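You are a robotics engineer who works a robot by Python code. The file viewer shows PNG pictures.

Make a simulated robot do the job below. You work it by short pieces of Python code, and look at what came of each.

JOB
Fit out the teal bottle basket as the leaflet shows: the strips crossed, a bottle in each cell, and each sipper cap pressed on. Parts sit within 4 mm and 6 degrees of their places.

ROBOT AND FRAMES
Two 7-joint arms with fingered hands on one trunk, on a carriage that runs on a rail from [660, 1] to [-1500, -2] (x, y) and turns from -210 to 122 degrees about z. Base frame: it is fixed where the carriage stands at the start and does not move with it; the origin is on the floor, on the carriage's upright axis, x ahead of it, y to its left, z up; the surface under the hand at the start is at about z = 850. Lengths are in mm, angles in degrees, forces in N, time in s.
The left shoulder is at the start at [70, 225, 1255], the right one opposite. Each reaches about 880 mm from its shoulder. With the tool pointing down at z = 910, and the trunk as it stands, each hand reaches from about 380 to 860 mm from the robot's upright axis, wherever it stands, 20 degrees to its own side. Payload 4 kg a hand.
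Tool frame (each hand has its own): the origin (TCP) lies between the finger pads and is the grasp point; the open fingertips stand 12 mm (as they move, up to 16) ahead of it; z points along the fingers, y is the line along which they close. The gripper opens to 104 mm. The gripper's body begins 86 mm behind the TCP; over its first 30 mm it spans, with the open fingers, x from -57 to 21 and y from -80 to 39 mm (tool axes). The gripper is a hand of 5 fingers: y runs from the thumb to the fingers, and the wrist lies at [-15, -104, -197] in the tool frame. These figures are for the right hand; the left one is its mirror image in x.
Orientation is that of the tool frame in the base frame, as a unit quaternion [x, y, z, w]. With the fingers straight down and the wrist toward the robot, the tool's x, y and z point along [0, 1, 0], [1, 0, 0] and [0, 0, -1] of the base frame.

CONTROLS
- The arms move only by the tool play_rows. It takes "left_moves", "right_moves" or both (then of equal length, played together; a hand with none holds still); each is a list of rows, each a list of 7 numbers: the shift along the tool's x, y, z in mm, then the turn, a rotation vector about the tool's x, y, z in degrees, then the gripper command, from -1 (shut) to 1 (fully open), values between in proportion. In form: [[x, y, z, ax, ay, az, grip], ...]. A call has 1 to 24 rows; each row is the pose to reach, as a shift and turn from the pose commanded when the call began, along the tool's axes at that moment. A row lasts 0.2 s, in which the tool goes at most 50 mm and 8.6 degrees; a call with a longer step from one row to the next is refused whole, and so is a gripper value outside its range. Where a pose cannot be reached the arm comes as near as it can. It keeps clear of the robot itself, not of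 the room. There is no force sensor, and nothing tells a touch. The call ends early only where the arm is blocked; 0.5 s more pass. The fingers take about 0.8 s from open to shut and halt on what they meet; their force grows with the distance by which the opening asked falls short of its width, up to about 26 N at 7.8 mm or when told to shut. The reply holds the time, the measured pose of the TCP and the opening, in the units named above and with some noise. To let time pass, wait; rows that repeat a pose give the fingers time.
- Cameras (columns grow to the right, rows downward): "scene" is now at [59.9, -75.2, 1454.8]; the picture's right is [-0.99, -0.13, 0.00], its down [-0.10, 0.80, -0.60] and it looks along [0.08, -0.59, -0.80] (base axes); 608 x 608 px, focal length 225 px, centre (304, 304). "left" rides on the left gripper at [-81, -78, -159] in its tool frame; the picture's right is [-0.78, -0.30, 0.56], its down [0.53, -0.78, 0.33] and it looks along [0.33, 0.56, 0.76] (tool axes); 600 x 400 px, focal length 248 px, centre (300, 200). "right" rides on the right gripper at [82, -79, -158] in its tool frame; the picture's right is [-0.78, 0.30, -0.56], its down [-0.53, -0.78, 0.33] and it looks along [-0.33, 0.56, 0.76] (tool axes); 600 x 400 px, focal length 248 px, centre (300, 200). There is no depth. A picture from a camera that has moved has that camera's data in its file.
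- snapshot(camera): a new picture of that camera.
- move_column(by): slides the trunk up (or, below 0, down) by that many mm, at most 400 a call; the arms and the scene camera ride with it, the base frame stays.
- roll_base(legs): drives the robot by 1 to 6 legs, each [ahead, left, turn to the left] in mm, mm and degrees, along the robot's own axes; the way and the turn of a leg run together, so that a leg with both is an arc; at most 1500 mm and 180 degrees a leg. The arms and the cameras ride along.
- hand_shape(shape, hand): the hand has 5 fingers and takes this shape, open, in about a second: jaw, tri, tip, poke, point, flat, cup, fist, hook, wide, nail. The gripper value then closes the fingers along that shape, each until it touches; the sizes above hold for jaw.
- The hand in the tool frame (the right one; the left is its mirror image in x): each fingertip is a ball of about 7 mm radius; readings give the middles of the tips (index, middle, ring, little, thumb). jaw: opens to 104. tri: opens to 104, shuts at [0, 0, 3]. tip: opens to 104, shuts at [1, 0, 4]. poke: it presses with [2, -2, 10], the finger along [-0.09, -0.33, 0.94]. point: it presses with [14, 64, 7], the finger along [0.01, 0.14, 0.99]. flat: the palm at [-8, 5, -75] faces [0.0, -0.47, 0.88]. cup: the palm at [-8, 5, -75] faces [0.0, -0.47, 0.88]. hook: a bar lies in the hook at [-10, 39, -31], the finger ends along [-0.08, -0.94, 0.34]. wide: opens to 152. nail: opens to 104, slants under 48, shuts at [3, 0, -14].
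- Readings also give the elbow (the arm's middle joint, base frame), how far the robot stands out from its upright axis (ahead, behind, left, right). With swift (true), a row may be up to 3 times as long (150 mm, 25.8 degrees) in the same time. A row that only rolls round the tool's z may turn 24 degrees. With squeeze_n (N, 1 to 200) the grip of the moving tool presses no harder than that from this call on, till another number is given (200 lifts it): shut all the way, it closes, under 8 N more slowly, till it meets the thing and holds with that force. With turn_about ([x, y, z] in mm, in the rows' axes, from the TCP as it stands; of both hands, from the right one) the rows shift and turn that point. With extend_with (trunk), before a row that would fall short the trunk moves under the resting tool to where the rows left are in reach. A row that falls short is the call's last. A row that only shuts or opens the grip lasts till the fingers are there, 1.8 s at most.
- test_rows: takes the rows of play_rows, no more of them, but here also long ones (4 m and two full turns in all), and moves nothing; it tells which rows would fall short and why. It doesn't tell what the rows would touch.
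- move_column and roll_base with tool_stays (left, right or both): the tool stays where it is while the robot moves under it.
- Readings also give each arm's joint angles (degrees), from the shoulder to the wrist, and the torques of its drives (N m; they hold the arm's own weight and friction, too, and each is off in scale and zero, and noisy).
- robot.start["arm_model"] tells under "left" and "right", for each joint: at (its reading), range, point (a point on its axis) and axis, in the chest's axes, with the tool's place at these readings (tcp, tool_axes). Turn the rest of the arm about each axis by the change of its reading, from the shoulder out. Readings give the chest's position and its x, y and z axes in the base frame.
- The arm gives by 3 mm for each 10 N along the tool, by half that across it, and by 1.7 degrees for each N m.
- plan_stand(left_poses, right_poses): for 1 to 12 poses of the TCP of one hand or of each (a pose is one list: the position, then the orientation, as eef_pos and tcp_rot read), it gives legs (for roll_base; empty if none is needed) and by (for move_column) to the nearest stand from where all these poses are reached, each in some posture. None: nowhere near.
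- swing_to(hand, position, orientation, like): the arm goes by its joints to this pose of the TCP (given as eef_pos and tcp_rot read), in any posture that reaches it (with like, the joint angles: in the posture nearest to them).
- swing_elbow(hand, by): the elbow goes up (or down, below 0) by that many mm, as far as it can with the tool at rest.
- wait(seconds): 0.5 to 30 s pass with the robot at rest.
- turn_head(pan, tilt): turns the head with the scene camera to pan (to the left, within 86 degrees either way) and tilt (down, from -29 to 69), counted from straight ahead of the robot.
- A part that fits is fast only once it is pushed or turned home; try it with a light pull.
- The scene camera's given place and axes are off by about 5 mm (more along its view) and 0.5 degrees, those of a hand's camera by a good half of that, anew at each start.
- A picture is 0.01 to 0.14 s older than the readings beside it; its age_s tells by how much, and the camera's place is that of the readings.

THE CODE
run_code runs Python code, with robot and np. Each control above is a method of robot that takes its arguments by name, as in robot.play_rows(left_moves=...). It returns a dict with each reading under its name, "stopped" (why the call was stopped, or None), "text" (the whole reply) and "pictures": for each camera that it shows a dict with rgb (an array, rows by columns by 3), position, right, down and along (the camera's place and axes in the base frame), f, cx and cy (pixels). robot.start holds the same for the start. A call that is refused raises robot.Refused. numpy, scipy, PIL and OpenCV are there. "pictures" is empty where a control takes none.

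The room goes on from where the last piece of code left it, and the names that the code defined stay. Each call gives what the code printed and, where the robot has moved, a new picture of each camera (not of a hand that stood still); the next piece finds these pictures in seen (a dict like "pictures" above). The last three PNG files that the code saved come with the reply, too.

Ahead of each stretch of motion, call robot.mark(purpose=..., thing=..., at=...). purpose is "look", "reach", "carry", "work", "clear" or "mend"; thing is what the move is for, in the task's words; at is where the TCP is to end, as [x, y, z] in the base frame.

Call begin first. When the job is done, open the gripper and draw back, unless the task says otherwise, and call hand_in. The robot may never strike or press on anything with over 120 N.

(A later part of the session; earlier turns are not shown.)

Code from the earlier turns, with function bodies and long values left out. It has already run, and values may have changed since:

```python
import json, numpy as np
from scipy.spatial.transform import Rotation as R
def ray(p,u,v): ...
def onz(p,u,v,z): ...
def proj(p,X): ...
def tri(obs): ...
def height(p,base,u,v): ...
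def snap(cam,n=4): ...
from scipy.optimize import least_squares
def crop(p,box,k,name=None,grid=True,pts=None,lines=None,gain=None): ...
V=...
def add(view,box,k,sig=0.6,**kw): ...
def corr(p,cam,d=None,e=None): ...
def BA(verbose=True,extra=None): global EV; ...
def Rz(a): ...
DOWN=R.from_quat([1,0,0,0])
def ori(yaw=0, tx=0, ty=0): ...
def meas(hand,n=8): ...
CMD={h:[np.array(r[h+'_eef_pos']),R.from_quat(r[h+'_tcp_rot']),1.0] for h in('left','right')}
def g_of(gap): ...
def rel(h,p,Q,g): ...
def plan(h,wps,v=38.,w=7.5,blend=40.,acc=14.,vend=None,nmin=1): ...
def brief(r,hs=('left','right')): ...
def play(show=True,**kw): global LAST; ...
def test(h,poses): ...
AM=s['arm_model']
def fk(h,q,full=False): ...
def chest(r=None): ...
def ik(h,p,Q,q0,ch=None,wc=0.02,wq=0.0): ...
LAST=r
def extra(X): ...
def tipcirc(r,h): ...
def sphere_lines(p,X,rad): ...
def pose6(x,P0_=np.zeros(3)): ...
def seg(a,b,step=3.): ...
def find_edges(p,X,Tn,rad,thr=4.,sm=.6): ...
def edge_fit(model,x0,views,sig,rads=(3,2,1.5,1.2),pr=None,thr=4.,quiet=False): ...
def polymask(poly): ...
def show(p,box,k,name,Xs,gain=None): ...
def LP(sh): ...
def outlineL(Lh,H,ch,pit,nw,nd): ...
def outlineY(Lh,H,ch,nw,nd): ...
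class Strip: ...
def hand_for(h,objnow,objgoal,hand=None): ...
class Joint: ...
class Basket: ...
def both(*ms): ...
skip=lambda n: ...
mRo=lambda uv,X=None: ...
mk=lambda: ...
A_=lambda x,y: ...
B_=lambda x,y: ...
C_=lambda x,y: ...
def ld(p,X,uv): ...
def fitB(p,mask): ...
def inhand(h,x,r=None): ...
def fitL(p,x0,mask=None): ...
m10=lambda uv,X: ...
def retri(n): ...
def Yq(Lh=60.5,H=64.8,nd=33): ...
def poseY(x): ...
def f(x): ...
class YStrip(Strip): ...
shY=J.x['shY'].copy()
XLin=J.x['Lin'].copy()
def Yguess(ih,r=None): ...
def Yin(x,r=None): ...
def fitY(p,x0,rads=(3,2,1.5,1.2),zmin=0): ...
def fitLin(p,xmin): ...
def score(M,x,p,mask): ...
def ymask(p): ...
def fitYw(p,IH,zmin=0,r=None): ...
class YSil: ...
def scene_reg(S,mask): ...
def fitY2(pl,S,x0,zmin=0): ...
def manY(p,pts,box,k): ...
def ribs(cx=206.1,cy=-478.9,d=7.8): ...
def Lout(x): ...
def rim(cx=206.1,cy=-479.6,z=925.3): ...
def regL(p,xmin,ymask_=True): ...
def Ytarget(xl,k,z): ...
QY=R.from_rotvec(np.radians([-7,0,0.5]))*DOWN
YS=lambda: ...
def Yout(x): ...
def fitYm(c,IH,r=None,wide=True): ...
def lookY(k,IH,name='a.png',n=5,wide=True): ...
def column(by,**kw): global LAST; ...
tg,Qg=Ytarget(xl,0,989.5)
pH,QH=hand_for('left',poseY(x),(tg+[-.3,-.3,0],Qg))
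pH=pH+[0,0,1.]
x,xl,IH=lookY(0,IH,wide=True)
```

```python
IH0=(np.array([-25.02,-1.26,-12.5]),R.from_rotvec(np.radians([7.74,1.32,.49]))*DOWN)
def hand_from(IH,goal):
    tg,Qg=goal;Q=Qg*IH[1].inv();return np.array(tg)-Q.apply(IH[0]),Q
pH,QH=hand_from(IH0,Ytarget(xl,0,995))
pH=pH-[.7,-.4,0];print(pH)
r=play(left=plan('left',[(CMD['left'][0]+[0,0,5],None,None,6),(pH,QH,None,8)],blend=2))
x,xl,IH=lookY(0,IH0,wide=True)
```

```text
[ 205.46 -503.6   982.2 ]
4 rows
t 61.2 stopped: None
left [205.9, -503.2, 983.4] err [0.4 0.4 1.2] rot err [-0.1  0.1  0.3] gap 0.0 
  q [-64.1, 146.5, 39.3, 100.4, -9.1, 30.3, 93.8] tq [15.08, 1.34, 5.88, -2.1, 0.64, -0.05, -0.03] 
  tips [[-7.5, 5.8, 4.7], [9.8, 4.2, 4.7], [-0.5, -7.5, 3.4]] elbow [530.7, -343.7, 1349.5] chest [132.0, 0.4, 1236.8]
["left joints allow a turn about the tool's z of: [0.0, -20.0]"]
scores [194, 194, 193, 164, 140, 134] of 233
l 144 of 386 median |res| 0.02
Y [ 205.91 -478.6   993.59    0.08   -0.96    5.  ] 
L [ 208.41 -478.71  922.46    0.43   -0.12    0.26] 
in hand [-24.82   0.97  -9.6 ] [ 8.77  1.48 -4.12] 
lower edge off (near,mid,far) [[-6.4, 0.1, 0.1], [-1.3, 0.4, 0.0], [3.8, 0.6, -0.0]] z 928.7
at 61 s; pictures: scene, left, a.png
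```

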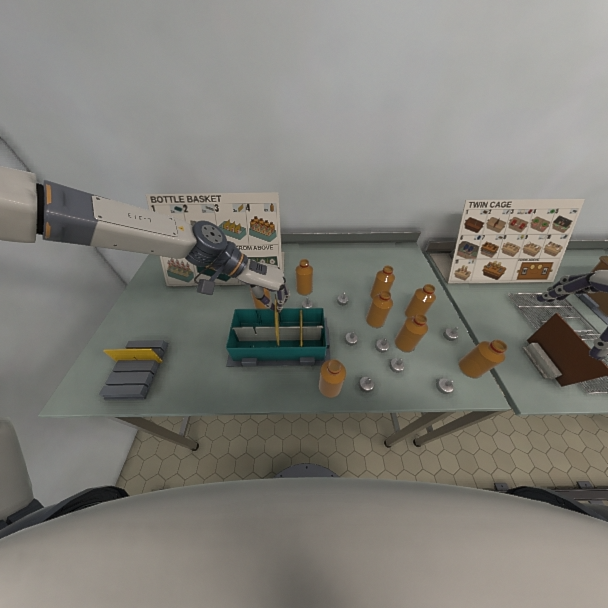

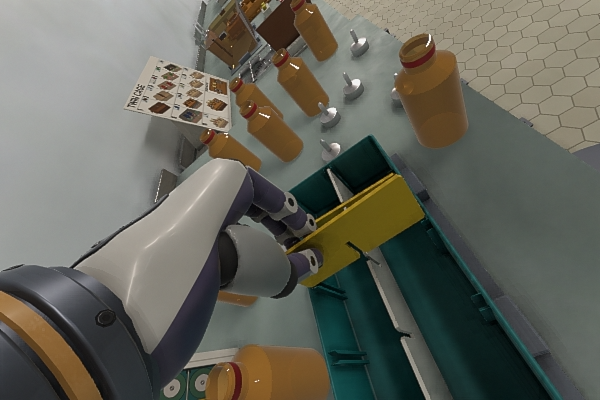

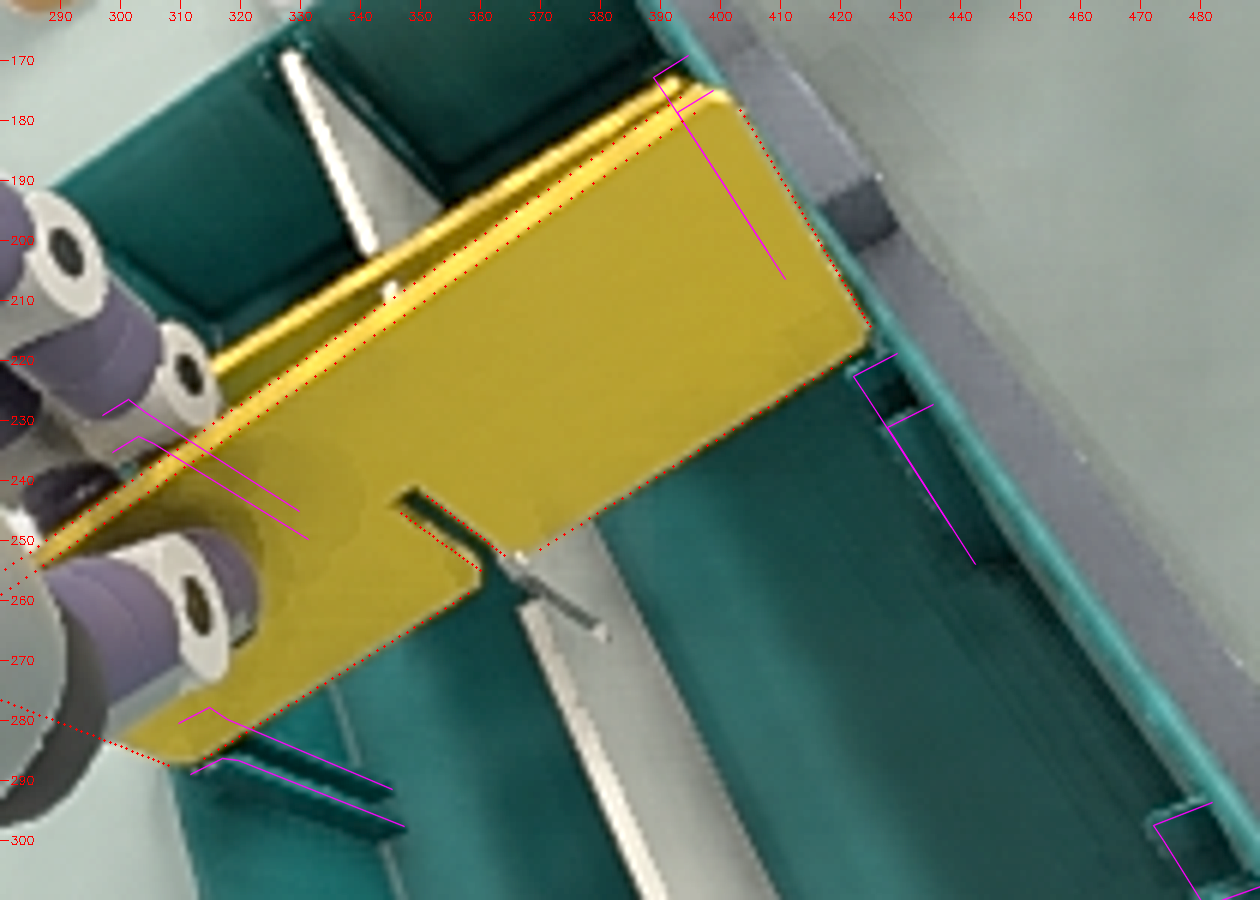

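```python
pH,QH=hand_for('left',poseY(x),Ytarget(xl,0,992))
r=play(left=plan('left',[(pH,QH,None,14)],nmin=2))
x,xl,IH=lookY(0,IH,wide=True)
```

```text
3 rows
t 62.1 stopped: None
left [205.7, -504.5, 981.6] err [ 0.1 -0.8  0.9] rot err [0.  0.2 0.3] gap 0.0 
  q [-66.4, 146.4, 41.3, 97.4, -9.5, 35.5, 90.0] tq [15.51, 1.36, 6.4, -1.71, 0.67, -0.02, -0.05] 
  tips [[-9.1, 4.8, 4.3], [9.6, 5.2, 4.0], [0.2, -7.7, 3.5]] elbow [528.5, -348.5, 1337.9] chest [132.0, 0.4, 1236.8]
["left joints allow a turn about the tool's z of: [0.0, -30.0]"]
scores [188, 188, 188, 187, 187, 187] of 234
l 150 of 392 median |res| 0.11
Y [ 208.5  -479.65  989.01   -0.01   -0.02   -0.48] 
L [ 209.82 -479.44  922.32   -0.03   -0.12   -0.27] 
in hand [-25.13   0.05  -6.94] [ 8.87  1.51 -3.5 ] 
lower edge off (near,mid,far) [[-0.9, -0.1, -0.0], [-1.2, -0.1, 0.0], [-1.5, -0.1, 0.0]] z 924.1
at 62 s; pictures: scene, left, a.png
```

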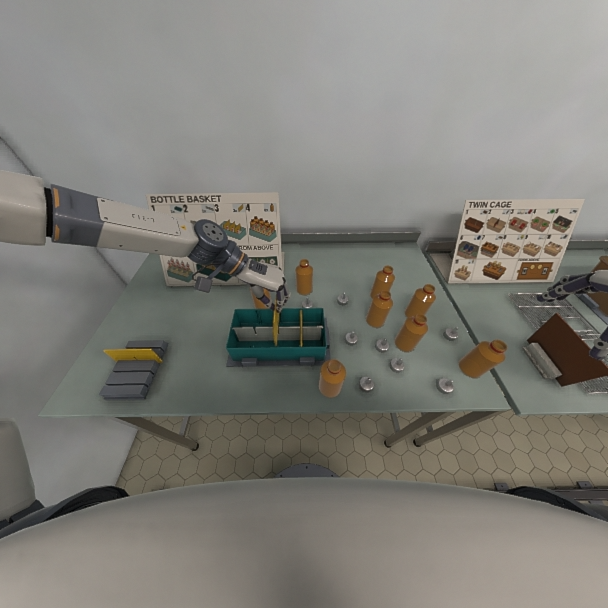

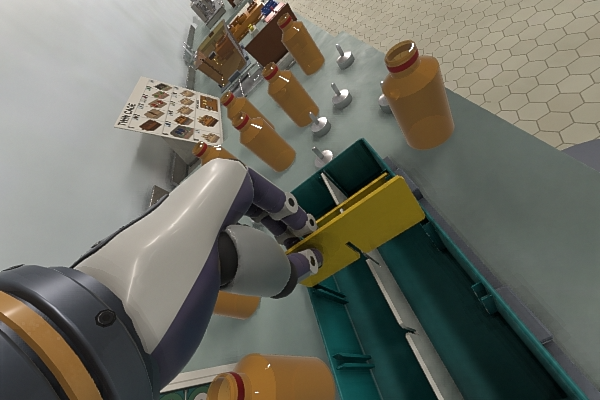

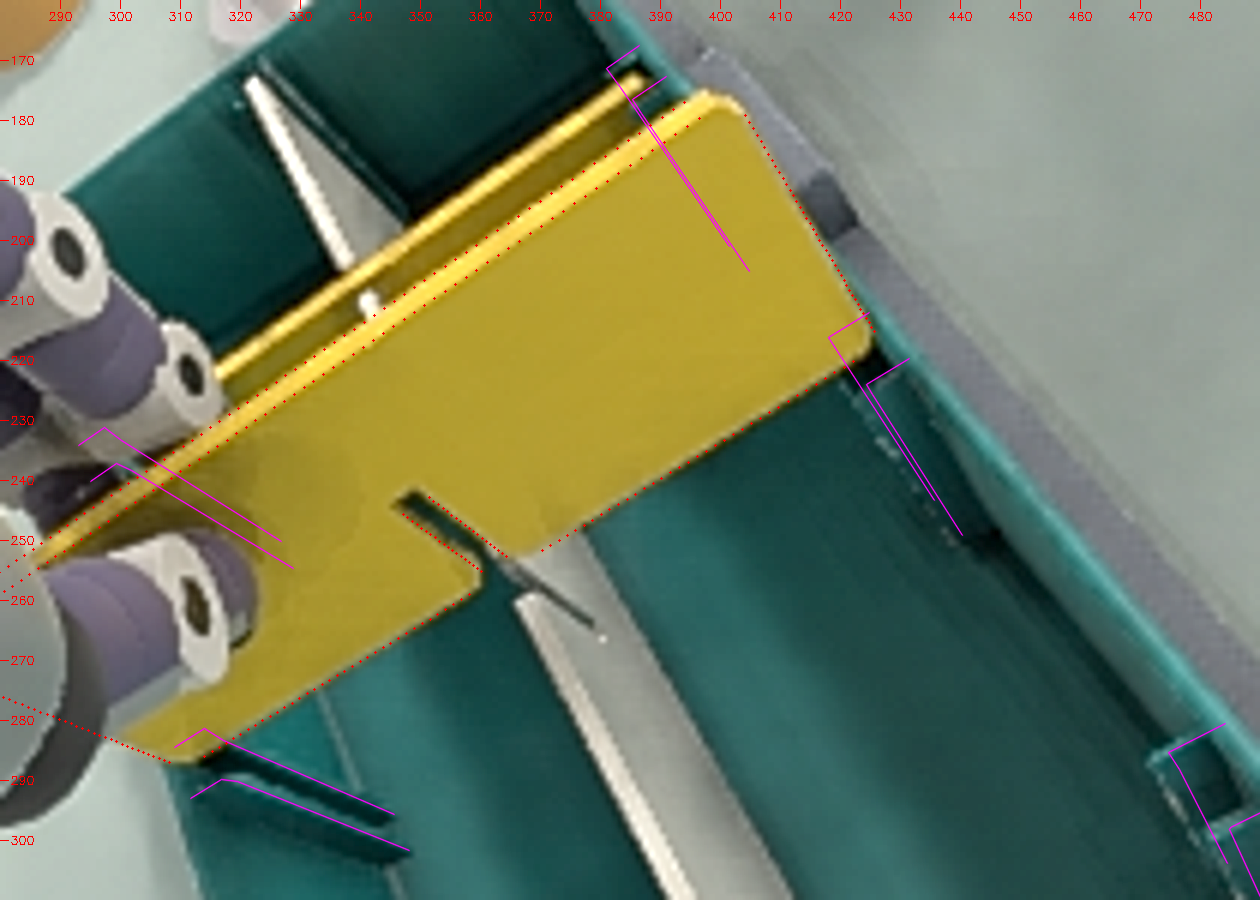

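```python
S=snap('scene',8)
ps_,d=scene_reg(S,lambda uv,X:(abs(uv[:,0]-277)>7)&(uv[:,1]>320));print(d)
def Yo(x):
    t,Q=poseY(x);o=outlineY(shY[0],shY[1],2,shY[2],shY[3]);o=np.vstack([o,o[:1]]);return [t+Q.apply(np.c_[o[:,0],np.full(len(o),sd),o[:,1]]) for sd in(-1.5,1.5)]
crop(ps_,(245,290,310,355),16,'b.png',gain=1.5,lines=Yo([XLin[0],XLin[1],990.5,0,0,0])+Lout(XLin));
```

```text
[ 0.85  1.19 -0.  ]
at 62 s; pictures: b.png
```

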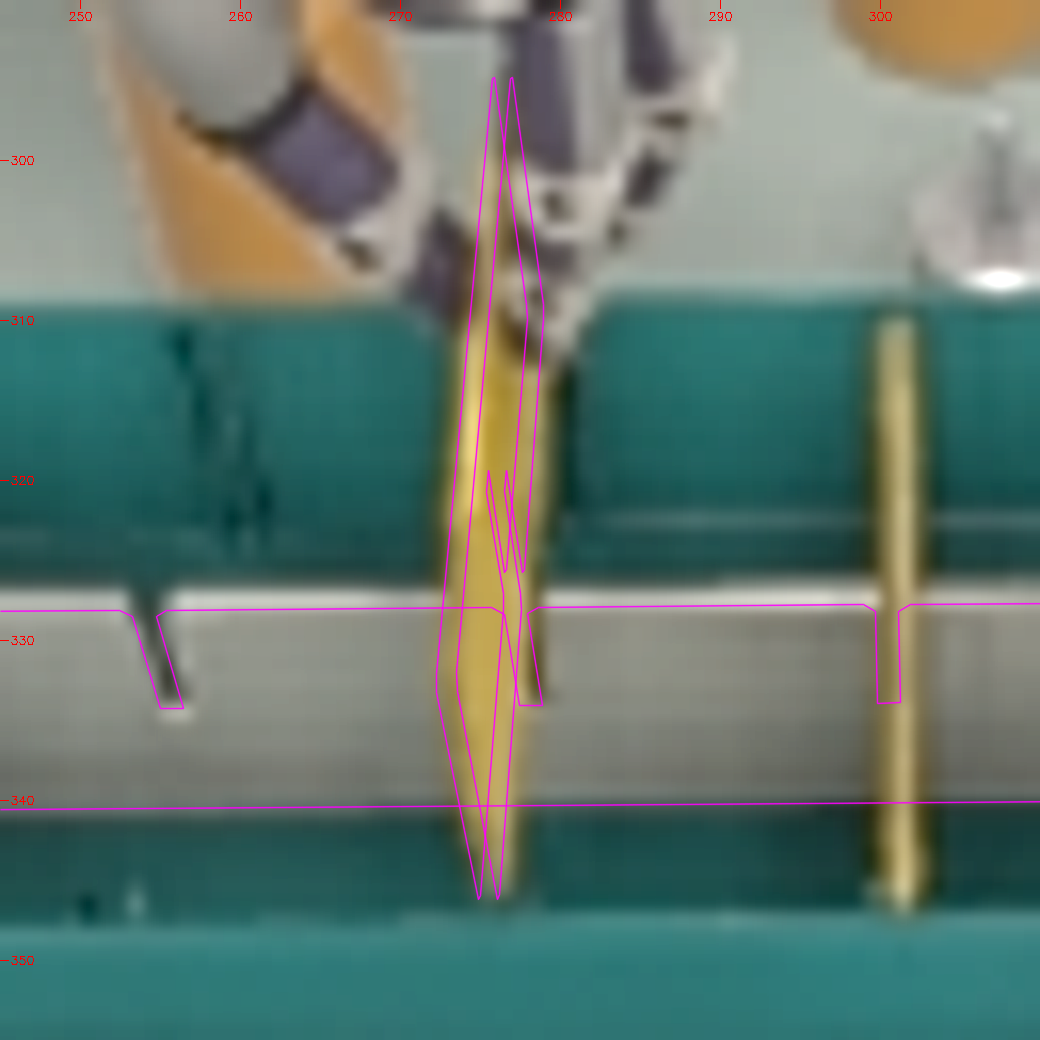

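```python
robot.mark(purpose="carry",thing="second yellow strip",at=(CMD['left'][0]-[0,0,67]).tolist())
r=column(-10)
x,xl,IH=lookY(0,IH,wide=True)
```

```text
t 63.0 stopped: None
left [206.4, -503.6, 970.6] err [ 0.8  0.1 -0.1] rot err [0.  0.2 0.3] gap 0.0 
  q [-66.5, 146.4, 41.4, 97.4, -9.7, 35.4, 90.2] tq [15.95, 1.14, 5.83, -1.58, 0.59, -0.12, -0.01] 
  tips [[-9.1, 4.8, 4.3], [9.6, 5.2, 4.0], [0.2, -7.7, 3.5]] elbow [530.9, -347.2, 1330.4] chest [130.4, -0.8, 1227.4]
right [-327.0, -351.6, 1103.7] err [-0.2 -0.9  0.4] rot err [ 0.  0. -0.] gap 103.7 
  q [-13.2, 58.4, 54.3, 130.4, 74.6, -102.2, 13.5] tq [4.15, 13.84, 6.67, 0.97, -0.16, 1.09, 0.1] 
  tips [[5.9, 57.9, 3.6], [-10.8, 58.8, 4.0], [0.1, -58.7, 1.3]] elbow [-392.4, -39.3, 1066.7] chest [130.4, -0.8, 1227.4]
scores [188, 187, 187, 187, 187, 150] of 239
l 153 of 401 median |res| 0.01
Y [ 208.24 -478.94  981.35   -0.07    0.3    -0.61] 
L [ 208.31 -478.47  922.4     0.11   -0.12    0.09] 
in hand [-24.95   1.5  -10.11] [ 8.55  1.57 -3.36] 
lower edge off (near,mid,far) [[0.4, -0.5, -0.1], [-0.3, -0.4, 0.0], [-1.0, -0.4, 0.1]] z 916.5
at 63 s; pictures: scene, right, left, a.png
```

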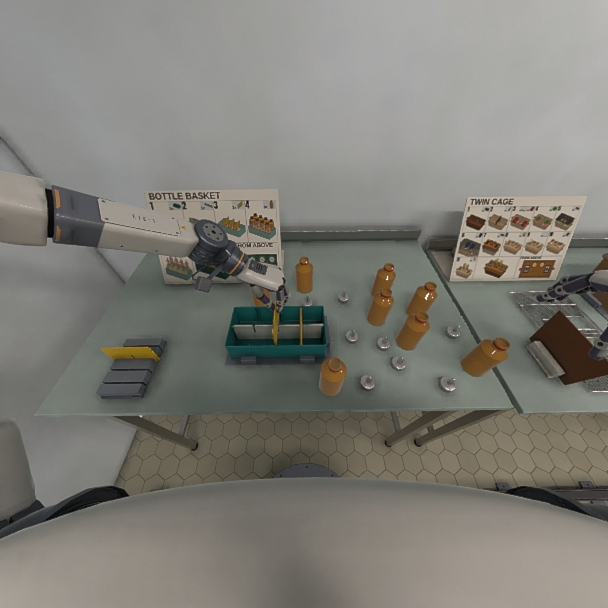

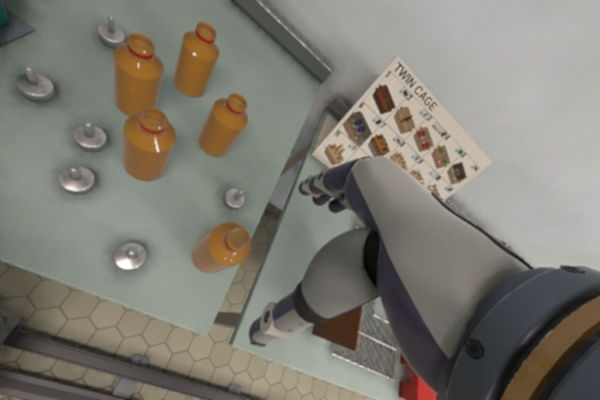

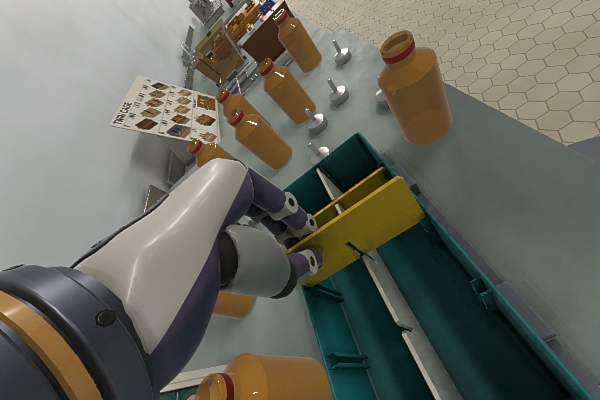

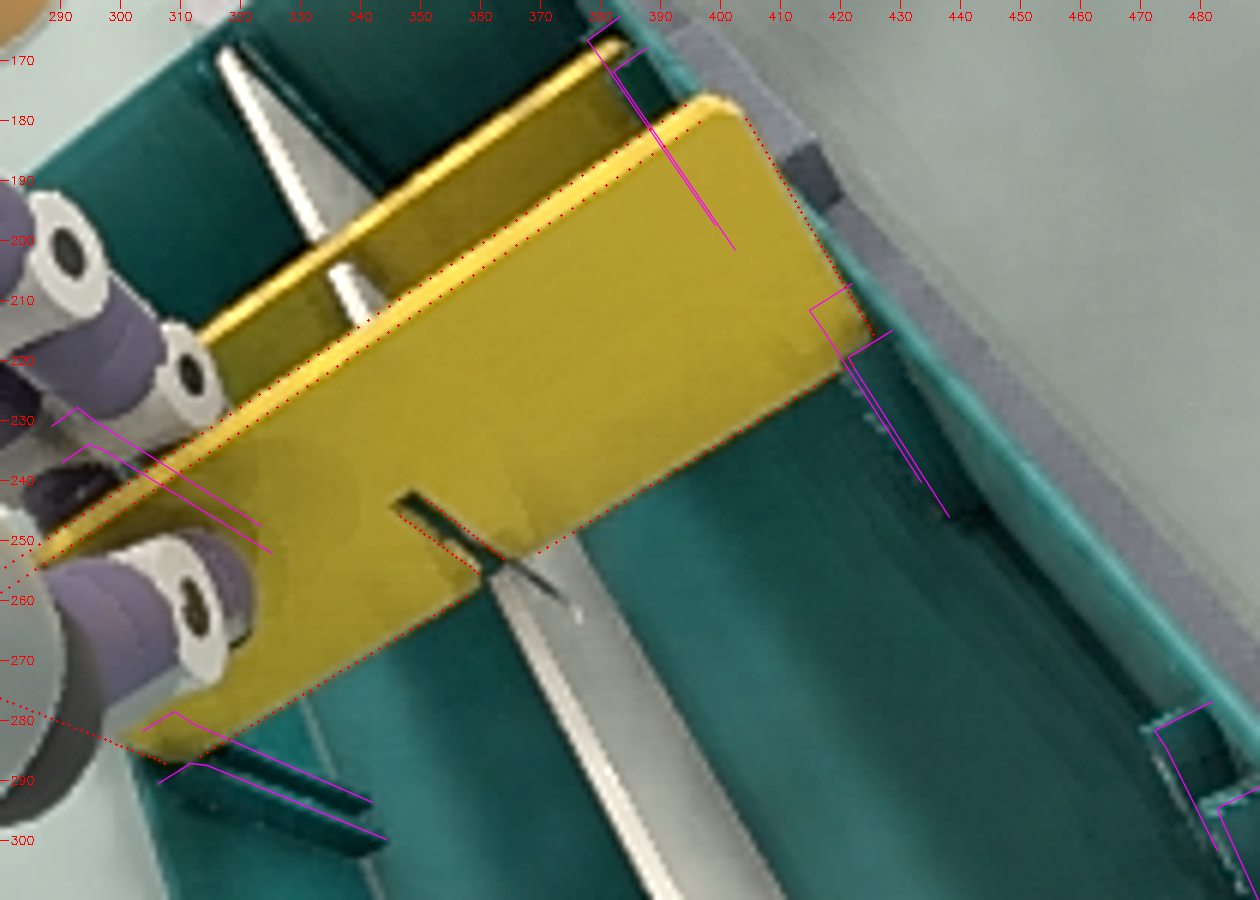

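```python
r=column(-57.5)
L19=snap('left',5);c19=corr(L19,'left')
x,M=fitY(c19,Yguess(IH),(2,1.5,1.2));print(x)
crop(c19,(260,100,490,310),5,'a.png',gain=1.6);
```

```text
t 64.3 stopped: None
left [205.5, -503.3, 914.5] err [-0.1  0.4  1.3] rot err [0.  0.2 0.3] gap 0.0 
  q [-66.4, 146.4, 41.4, 97.5, -9.7, 35.4, 90.3] tq [15.53, 2.2, 6.19, -2.08, 0.59, -0.12, -0.02] 
  tips [[-8.9, 6.4, 4.3], [9.6, 5.2, 4.0], [0.2, -7.7, 3.5]] elbow [529.7, -348.3, 1270.1] chest [132.7, 1.2, 1169.1]
right [-326.4, -350.4, 1046.9] err [0.4 0.3 1.1] rot err [ 0.  0. -0.] gap 103.7 
  q [-13.3, 58.6, 54.3, 130.4, 74.7, -102.2, 13.6] tq [3.51, 12.87, 6.81, 1.41, -0.24, 1.11, 0.02] 
  tips [[5.9, 57.9, 3.6], [-10.8, 58.8, 4.0], [0.1, -58.7, 1.3]] elbow [-393.0, -35.9, 1009.4] chest [132.7, 1.2, 1169.1]
l 209 of 348 median |res| 0.07
[ 211.57 -478.    929.52   -0.      1.26   -0.47]
at 64 s; pictures: scene, right, left, a.png
```

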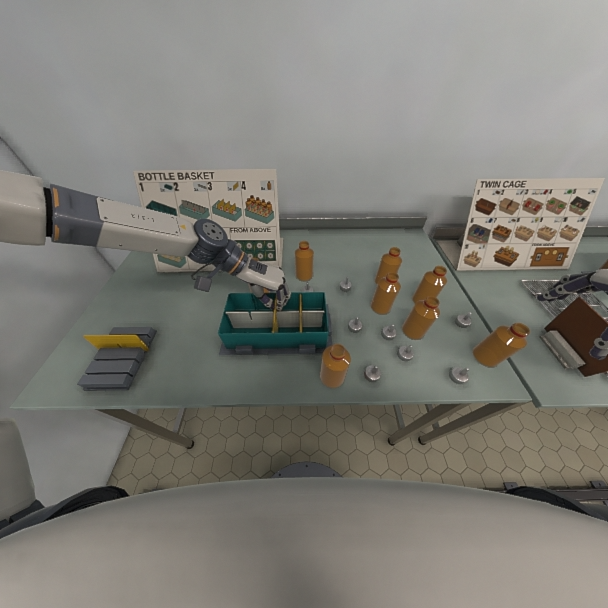

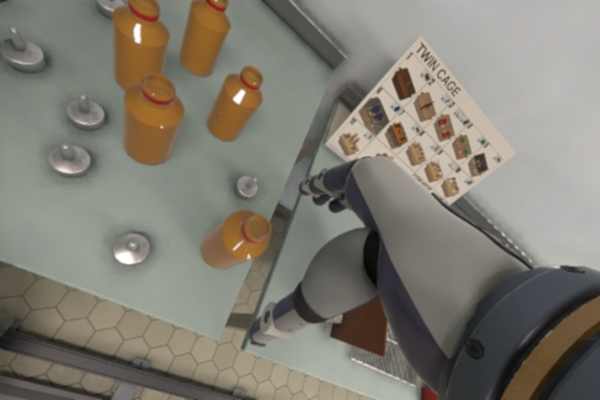

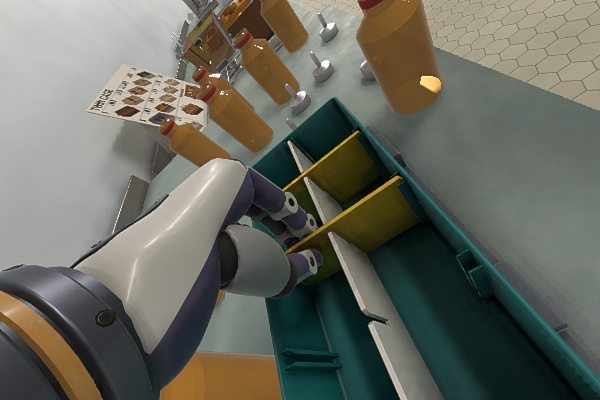

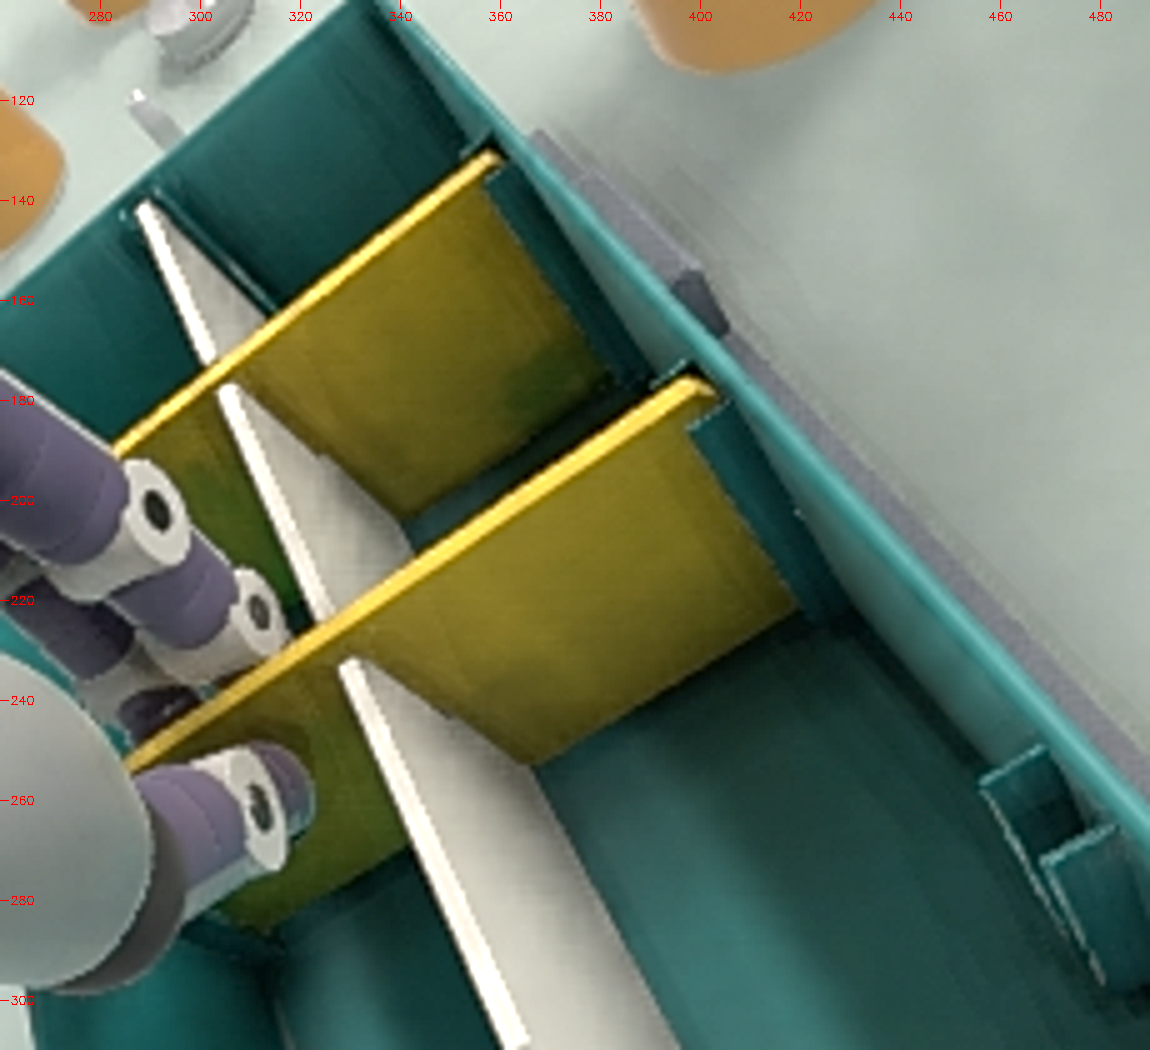

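```python
robot.mark(purpose="clear",thing="second yellow strip",at=CMD['left'][0].tolist())
r=play(left=[(CMD['left'][0],CMD['left'][1],g_of(16))])
R2=snap('right',6);S20=snap('scene',6);V['R2']=('right',R2);V['S20']=('scene',S20)
crop(snap('left'),(260,100,490,310),5,'a.png',gain=1.6);
c,A=chest()
for zt in(1255,1335,1400):
    ch=(np.array([c[0],c[1],zt]),A);print(zt)
    q=np.array([20,80,-50,110,50,-30,40.])
    for pp,Q in(([610,-410,990],QY),([610,-410,913],QY),([271,-505,990],Rz(-90)*QY),([271,-505,912],Rz(-90)*QY)):
        q,e,el=ik('left',pp,Q,q,ch);print(' L',pp,q.round(),round(e,1),el.round())
    q=np.array(LAST['right_joint angles'])
    for pp,y in(([-314,-385,970],0),([-221,-332,865],0),([-314,-385,1100],0),([70,-330,970],0),([70,-330,970],45),([70,-330,1100],45),([110,-448,1100],0),([110,-448,1100],45),([302,-510,1100],45),([302,-448,975],45),([302,-448,975],20)):
        q,e,el=ik('right',pp,ori(y),q,ch);print(' R',pp,y,q.round(),round(e,1),el.round())
```

```text
1 rows
t 65.8 stopped: None
left [205.4, -503.5, 914.0] err [-0.2  0.2  0.8] rot err [0.  0.2 0.3] gap 15.4 
  q [-66.4, 146.4, 41.5, 97.4, -9.7, 35.4, 90.2] tq [15.51, 1.98, 5.95, -1.77, 0.65, -0.06, -0.01] 
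  tips [[-7.5, 16.2, 3.9], [8.7, 15.2, 4.8], [-0.6, -16.8, 2.3]] elbow [529.7, -348.3, 1270.1] chest [132.7, 0.9, 1169.1]
["left joints allow a turn about the tool's z of: [0.0, -30.0]"]
1255
 L [610, -410, 990] [ 39. 111. -69. 123.  52. -19.  48.] 0.0 [ 681.  -15. 1342.]
 L [610, -410, 913] [ 30. 103. -71. 118.  14. -16.  81.] 0.0 [ 692.  -53. 1310.]
 L [271, -505, 990] [ 75.  54. -84. 100. -65.  56. 125.] 0.0 [ 617. -285. 1201.]
 L [271, -505, 912] [ 63.  51. -80.  95. -70.  53. 119.] 0.0 [ 606. -281. 1154.]
 R [-314, -385, 970] 0 [-26.  49.  35. 127.  55. -76.   8.] 0.0 [-354.   18. 1053.]
 R [-221, -332, 865] 0 [-32.  23.  22. 135.  31. -71.   1.] 0.0 [-232.   83.  982.]
 R [-314, -385, 1100] 0 [-26.  65.  51. 129.  73. -86.  18.] 0.0 [-407.  -16. 1133.]
 R [70, -330, 970] 0 [  85.   23. -109.  144.   40. -102.  121.] 5.7 [-215. -382. 1223.]
 R [70, -330, 970] 45 [ 67.  47. -89. 144.  40. -70.  54.] 7.3 [-332. -288. 1158.]
 R [70, -330, 1100] 45 [ 87.  44. -74. 144.  74. -79.  54.] 14.2 [-321. -319. 1246.]
 R [110, -448, 1100] 0 [ 112.   24. -102.  126.   68.  -83.  104.] 0.0 [-217. -362. 1368.]
 R [110, -448, 1100] 45 [ 94.  38. -86. 125.  71. -66.  46.] 0.0 [-291. -342. 1274.]
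 R [302, -510, 1100] 45 [ 93.   4. -87.  91.  68. -66.  46.] 0.0 [-100. -406. 1276.]
 R [302, -448, 975] 45 [ 74.   4. -89. 101.  45. -70.  55.] 0.0 [-103. -394. 1163.]
 R [302, -448, 975] 20 [ 81.  -2. -96.  99.  43. -82.  86.] 0.0 [ -64. -400. 1197.]
1335
 L [610, -410, 990] [ 29. 103. -71. 118.  13. -16.  82.] 0.0 [ 693.  -54. 1388.]
 L [610, -410, 913] [ 17.  93. -67. 109. -14. -18. 106.] 0.0 [ 697.  -84. 1338.]
 L [271, -505, 990] [ 63.  51. -80.  95. -70.  53. 119.] 0.0 [ 605. -281. 1233.]
 L [271, -505, 912] [ 53.  46. -76.  86. -72.  51. 111.] 0.0 [ 586. -276. 1188.]
 R [-314, -385, 970] 0 [-24.  37.  29. 121.  46. -71.  -2.] 0.0 [-303.   28. 1084.]
 R [-221, -332, 865] 0 [-33.  19.  17. 124.  27. -57.  -4.] 0.0 [-208.   92. 1056.]
 R [-314, -385, 1100] 0 [-27.  55.  41. 129.  62. -80.  12.] 0.0 [-378.    7. 1164.]
 R [70, -330, 970] 0 [-12.   5. -40. 138. -26. -94.  29.] 0.0 [-110.   -8. 1000.]
 R [70, -330, 970] 45 [ 11.  36. -48. 138.  22. -78.  19.] 0.0 [-283. -129. 1059.]
 R [70, -330, 1100] 45 [ 49.  39. -57. 144.  52. -91.  40.] 15.9 [-296. -277. 1161.]
 R [110, -448, 1100] 0 [ 90.  25. -97. 126.  49. -92. 102.] 0.1 [-222. -381. 1330.]
 R [110, -448, 1100] 45 [ 76.  38. -82. 125.  56. -67.  44.] 0.0 [-290. -336. 1270.]
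 R [302, -510, 1100] 45 [ 81.   4. -86.  91.  56. -66.  46.] 0.0 [-100. -403. 1284.]
 R [302, -448, 975] 45 [ 58.   4. -86.  95.  32. -68.  47.] 0.0 [-102. -357. 1158.]
 R [302, -448, 975] 20 [ 61.  -2. -91.  94.  26. -82.  77.] 0.0 [ -68. -364. 1172.]
1400
 L [610, -410, 990] [ 20.  95. -69. 111. -11. -17. 103.] 0.0 [ 697.  -80. 1411.]
 L [610, -410, 913] [-10.  82. -41. 100. -19. -16. 103.] 0.0 [ 691.  -81. 1336.]
 L [271, -505, 990] [ 54.  47. -77.  88. -72.  51. 112.] 0.0 [ 590. -277. 1260.]
 L [271, -505, 912] [ 46.  41. -74.  77. -73.  49. 102.] 0.0 [ 563. -272. 1217.]
 R [-314, -385, 970] 0 [-22.  28.  26. 114.  42. -65. -11.] 0.0 [-262.   29. 1120.]
 R [-221, -332, 865] 0 [-32.  22.  10. 112.  25. -45.  -1.] 0.0 [-224.   87. 1125.]
 R [-314, -385, 1100] 0 [-26.  46.  34. 126.  54. -75.   6.] 0.0 [-346.   21. 1189.]
 R [70, -330, 970] 0 [-12.  14. -44. 129. -24. -84.  42.] 0.0 [-162.  -10. 1071.]
 R [70, -330, 970] 45 [ 12.  40. -58. 130.  17. -64.  23.] 0.0 [-302. -128. 1138.]
 R [70, -330, 1100] 45 [ 40.  44. -67. 144.  34. -79.  40.] 2.9 [-320. -235. 1210.]
 R [110, -448, 1100] 0 [  62.   25.  -82.  123.   28. -100.   87.] 0.0 [-222. -344. 1252.]
 R [110, -448, 1100] 45 [ 62.  37. -79. 122.  45. -66.  39.] 0.0 [-286. -315. 1271.]
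 R [302, -510, 1100] 45 [ 70.   3. -85.  88.  46. -64.  43.] 0.0 [ -97. -388. 1288.]
 R [302, -448, 975] 45 [ 47.   3. -82.  89.  24. -63.  41.] 0.0 [ -96. -319. 1172.]
 R [302, -448, 975] 20 [ 47.  -2. -85.  87.  12. -78.  68.] 0.0 [ -66. -314. 1168.]
at 66 s; pictures: scene, left, a.png
```

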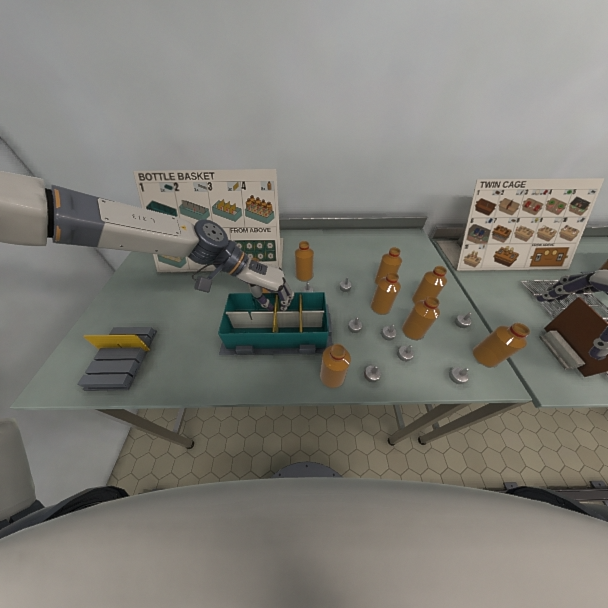

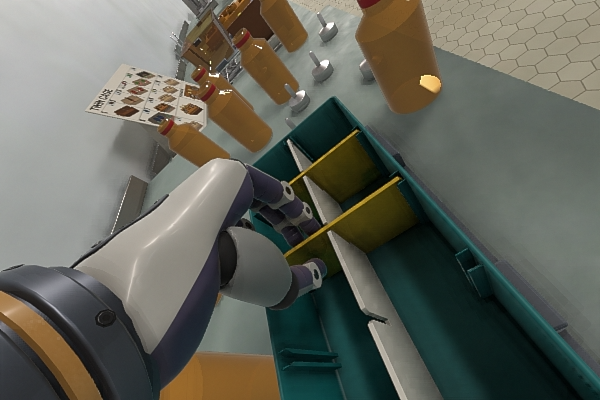

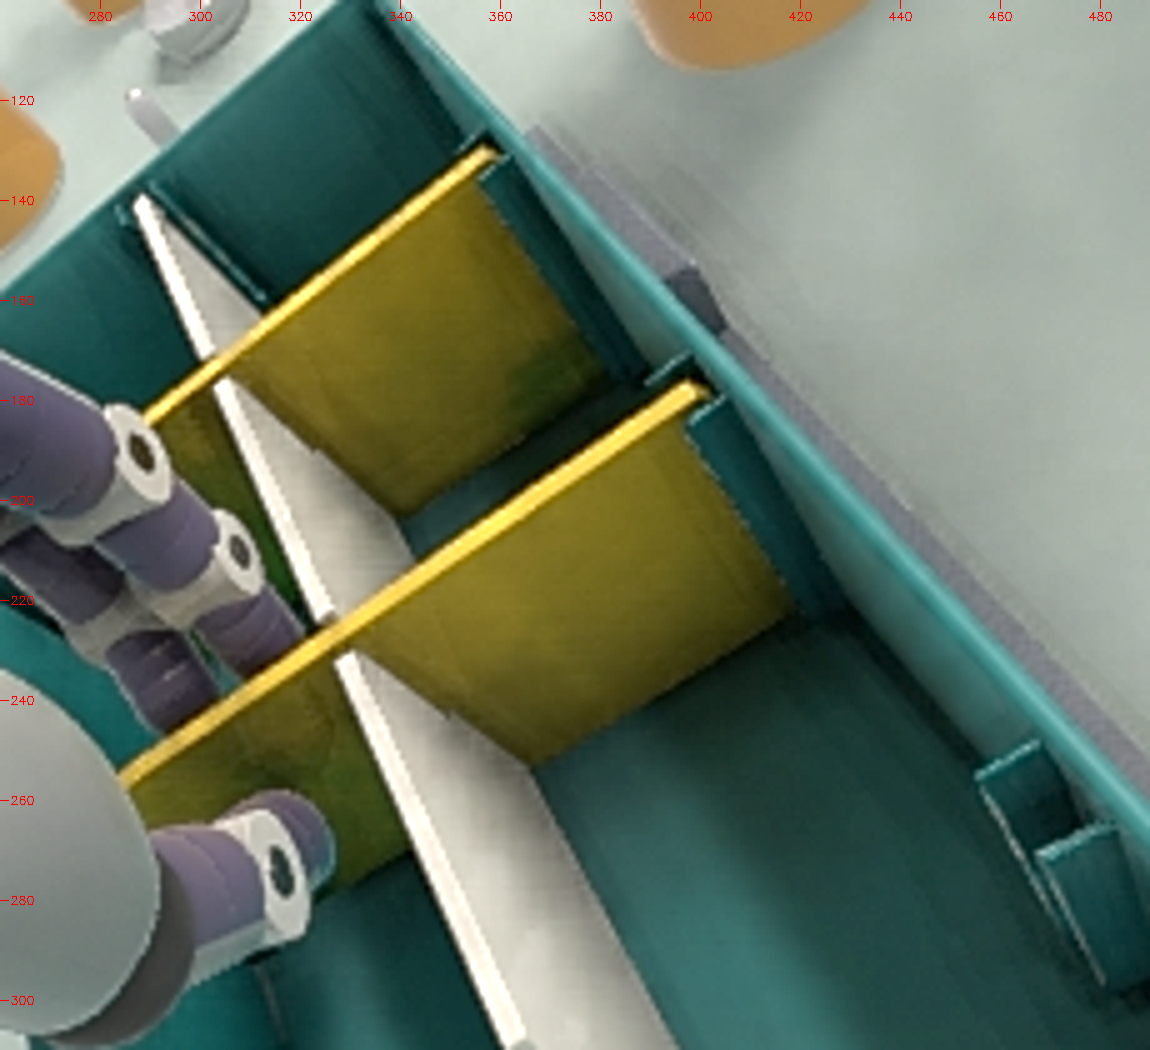

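```python
def ikq(h,p,Q,q0,j,val,ch=None):
    c,A=ch or chest();pl=A.T@(np.array(p)-c);Ql=A.T@Q.as_matrix();rg=np.array(AM[h]['range'])
    def f(q):
        X,B=fk(h,q);return np.r_[X-pl,3*np.degrees(R.from_matrix(B@Ql.T).as_rotvec()),.3*(q[j]-val)]
    so=least_squares(f,np.clip(q0,rg[:,0]+.1,rg[:,1]-.1),bounds=(rg[:,0],rg[:,1]),max_nfev=80);return so.x,np.linalg.norm(so.fun[:6]),A@fk(h,so.x,True)[2][3]+c
ch=(np.array([c[0],c[1],1385]),A)
QY=R.from_rotvec(np.radians([-7.5,0,0.5]))*DOWN
for v in(85,75,65,55,45):
    print(v,*[np.round(z,0) for z in ikq('left',[610,-410,1000],QY,[-20,v,-20,112,-40,-30,110],1,v,ch)])
qs=ikq('left',[610,-410,1000],QY,[-20,60,-20,112,-40,-30,110],1,60,ch)[0]
q0=np.array(LAST['left_joint angles'])
for t in np.linspace(0,1,9):
    X,B,pts=fk('left',q0+(qs-q0)*t,True);print(round(t,2),(A@X+ch[0]).round(),(A@B)[:,2].round(2),'wrist',(A@pts[5]+ch[0]).round(),'el',(A@pts[3]+ch[0]).round())
```

```text
85 [ 45.  97. -90. 114.   3. -17.  88.] 0.0 [ 697.  -59. 1402.]
75 [ 45.  97. -90. 114.   3. -17.  88.] 0.0 [ 697.  -60. 1402.]
65 [ 45.  97. -90. 114.   3. -17.  88.] 1.0 [ 697.  -60. 1402.]
55 [ 45.  97. -90. 114.   3. -17.  88.] 1.0 [ 697.  -60. 1402.]
45 [-34.  45.  28. 114.  51. -48.  -0.] 0.0 [ 605.   40. 1181.]
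0.0 [ 207. -503. 1129.] [-0.15  0.03 -0.99] wrist [ 339. -531. 1308.] el [ 530. -347. 1488.]
0.12 [ 328. -548. 1148.] [-0.02 -0.11 -0.99] wrist [ 437. -520. 1342.] el [ 564. -298. 1533.]
0.25 [ 447. -562. 1173.] [ 0.1  -0.21 -0.97] wrist [ 528. -487. 1367.] el [ 596. -240. 1560.]
0.38 [ 552. -546. 1186.] [ 0.17 -0.25 -0.95] wrist [ 604. -436. 1374.] el [ 625. -180. 1565.]
0.5 [ 629. -511. 1178.] [ 0.2  -0.26 -0.94] wrist [ 657. -381. 1357.] el [ 649. -126. 1551.]
0.62 [ 672. -472. 1146.] [ 0.19 -0.24 -0.95] wrist [ 684. -332. 1320.] el [ 668.  -83. 1522.]
0.75 [ 679. -440. 1098.] [ 0.14 -0.22 -0.97] wrist [ 684. -299. 1271.] el [ 683.  -58. 1482.]
0.88 [ 654. -420. 1045.] [ 0.07 -0.18 -0.98] wrist [ 661. -283. 1222.] el [ 692.  -50. 1440.]
1.0 [ 610. -410. 1000.] [ 0.   -0.13 -0.99] wrist [ 624. -281. 1182.] el [ 697.  -60. 1402.]
at 66 s; pictures: none, as the robot has not moved
```

```python
qs=ikq('left',[610,-410,1000],QY,[-34,45,28,114,51,-48,0],1,52,ch)[0];print(qs)
for t in np.linspace(0,1,9):
    X,B,pts=fk('left',q0+(qs-q0)*t,True);print(round(t,2),(A@X+ch[0]).round(),(A@B)[:,2].round(2),'wrist',(A@pts[5]+ch[0]).round(),'el',(A@pts[3]+ch[0]).round())
q=qs
for pp,Q in [([610,-410,913],QY),([610,-410,1010],QY)]+[(np.array([610,-410,1010])*(1-t)+np.array([271,-505,1000])*t,Rz(-90*t)*QY) for t in np.linspace(.1,1,10)]+[([271,-505,912],Rz(-90)*QY)]:
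    q,e,el=ik('left',pp,Q,q,ch,wc=0.003,wq=.02);print(np.round(pp),q.round(),round(e,1),el.round())
```

```text
[-39.18  52.    26.69 113.6   51.18 -41.41   7.33]
0.0 [ 207. -503. 1129.] [-0.15  0.03 -0.99] wrist [ 339. -531. 1308.] el [ 530. -347. 1488.]
0.12 [ 266. -560. 1160.] [-0.25 -0.2  -0.95] wrist [ 418. -521. 1320.] el [ 587. -303. 1484.]
0.25 [ 346. -600. 1185.] [-0.23 -0.41 -0.88] wrist [ 488. -497. 1324.] el [ 633. -252. 1470.]
0.38 [ 437. -617. 1197.] [-0.12 -0.55 -0.83] wrist [ 547. -464. 1318.] el [ 668. -196. 1445.]
0.5 [ 527. -605. 1189.] [ 0.03 -0.59 -0.81] wrist [ 592. -424. 1303.] el [ 690. -139. 1411.]
0.62 [ 600. -570. 1159.] [ 0.15 -0.54 -0.83] wrist [ 623. -383. 1279.] el [ 697.  -84. 1369.]
0.75 [ 642. -519. 1111.] [ 0.19 -0.42 -0.89] wrist [ 638. -343. 1250.] el [ 689.  -35. 1321.]
0.88 [ 646. -462. 1054.] [ 0.14 -0.27 -0.95] wrist [ 638. -308. 1216.] el [ 667.    7. 1269.]
1.0 [ 610. -410. 1000.] [ 0.   -0.13 -0.99] wrist [ 624. -280. 1182.] el [ 632.   38. 1217.]
[ 610 -410  913] [-32.  47.  14. 102.  48. -32.   1.] 0.0 [ 610.   28. 1180.]
[ 610 -410 1010] [-38.  50.  29. 115.  52. -45.   5.] 0.0 [ 626.   40. 1209.]
[ 576. -420. 1009.] [-37.  54.  24. 115.  57. -42.  -1.] 0.0 [ 638.   24. 1220.]
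[ 542. -429. 1008.] [-33.  58.  18. 115.  63. -41.  -7.] 0.0 [ 649.    4. 1228.]
[ 508. -438. 1007.] [-27.  61.  10. 114.  69. -41. -15.] 0.0 [ 656.  -21. 1231.]
[ 474. -448. 1006.] [-17.  61.   2. 113.  73. -44. -23.] 0.0 [ 654.  -46. 1221.]
[ 440. -458. 1005.] [ -7.  58.  -6. 111.  77. -49. -31.] 0.0 [ 644.  -72. 1203.]
[ 407. -467. 1004.] [  2.  54. -13. 108.  79. -55. -38.] 0.0 [ 630. -101. 1184.]
[ 373. -476. 1003.] [ 10.  50. -18. 105.  80. -61. -45.] 0.0 [ 612. -132. 1168.]
[ 339. -486. 1002.] [ 17.  45. -24. 101.  81. -67. -51.] 0.0 [ 591. -165. 1156.]
[ 305. -496. 1001.] [ 24.  40. -28.  96.  82. -72. -57.] 0.0 [ 566. -199. 1148.]
[ 271. -505. 1000.] [ 30.  34. -33.  91.  83. -77. -63.] 0.0 [ 538. -232. 1145.]
[ 271 -505  912] [ 26.  30. -35.  79.  81. -71. -74.] 0.0 [ 517. -222. 1124.]
at 66 s; pictures: none, as the robot has not moved
```

```python
robot.mark(purpose="clear",thing="second yellow strip",at=(CMD['left'][0]+[0,0,215]).tolist())
r=column(215)
gp=np.array([610.5,-410.5,913.])
robot.mark(purpose="reach",thing="third yellow strip",at=gp.tolist())
def swing(h,p,Q,like):
    global LAST
    r=robot.swing_to(hand=h,position=[float(v) for v in p],orientation=[float(v) for v in Q.as_quat()],like=[float(v) for v in like]);LAST=r
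    CMD[h]=[np.array(p,float),Q,CMD[h][2]];brief(r,(h,));return r
r=swing('left',[610.5,-410.5,1000],QY,qs)
L20=snap('left',5);c20=corr(L20,'left')
crop(c20,(270,170,490,350),5,'a.png',lines=Yout([585.3,-410.7,923,0,0,0]));
```

```text
t 69.0 stopped: None
left [205.9, -503.8, 1128.8] err [ 0.3 -0.1  0.6] rot err [0.  0.2 0.3] gap 15.4 
  q [-66.7, 146.3, 41.6, 97.4, -10.0, 35.3, 90.3] tq [16.13, 1.4, 5.71, -1.69, 0.7, 0.05, 0.01] 
  tips [[-7.5, 16.2, 3.9], [8.7, 15.2, 4.8], [-0.6, -16.8, 2.3]] elbow [529.6, -348.4, 1487.0] chest [131.1, 0.3, 1385.4]
right [-325.7, -352.3, 1259.3] err [ 1.1 -1.6 -1.5] rot err [0.  0.  0.1] gap 103.7 
  q [-13.5, 58.2, 54.2, 130.6, 74.5, -102.1, 13.5] tq [4.28, 13.29, 7.18, 1.62, -0.08, 0.86, 0.15] 
  tips [[5.9, 57.9, 3.6], [-10.8, 58.8, 4.0], [0.1, -58.7, 1.3]] elbow [-393.6, -35.6, 1223.4] chest [131.1, 0.3, 1385.4]
t 72.7 stopped: None
left [610.9, -409.6, 999.7] err [ 0.4  0.9 -0.3] rot err [0.  0.  0.1] gap 15.4 
  q [-39.3, 51.6, 27.2, 113.5, 51.9, -41.6, 6.3] tq [2.04, 11.0, 5.68, 3.55, 0.08, 0.74, -0.02] 
  tips [[-7.5, 16.2, 3.9], [8.7, 15.2, 4.8], [-0.6, -16.8, 2.3]] elbow [628.8, 38.7, 1218.1] chest [130.8, -0.4, 1385.0]
at 73 s; pictures: scene, right, left, a.png
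```

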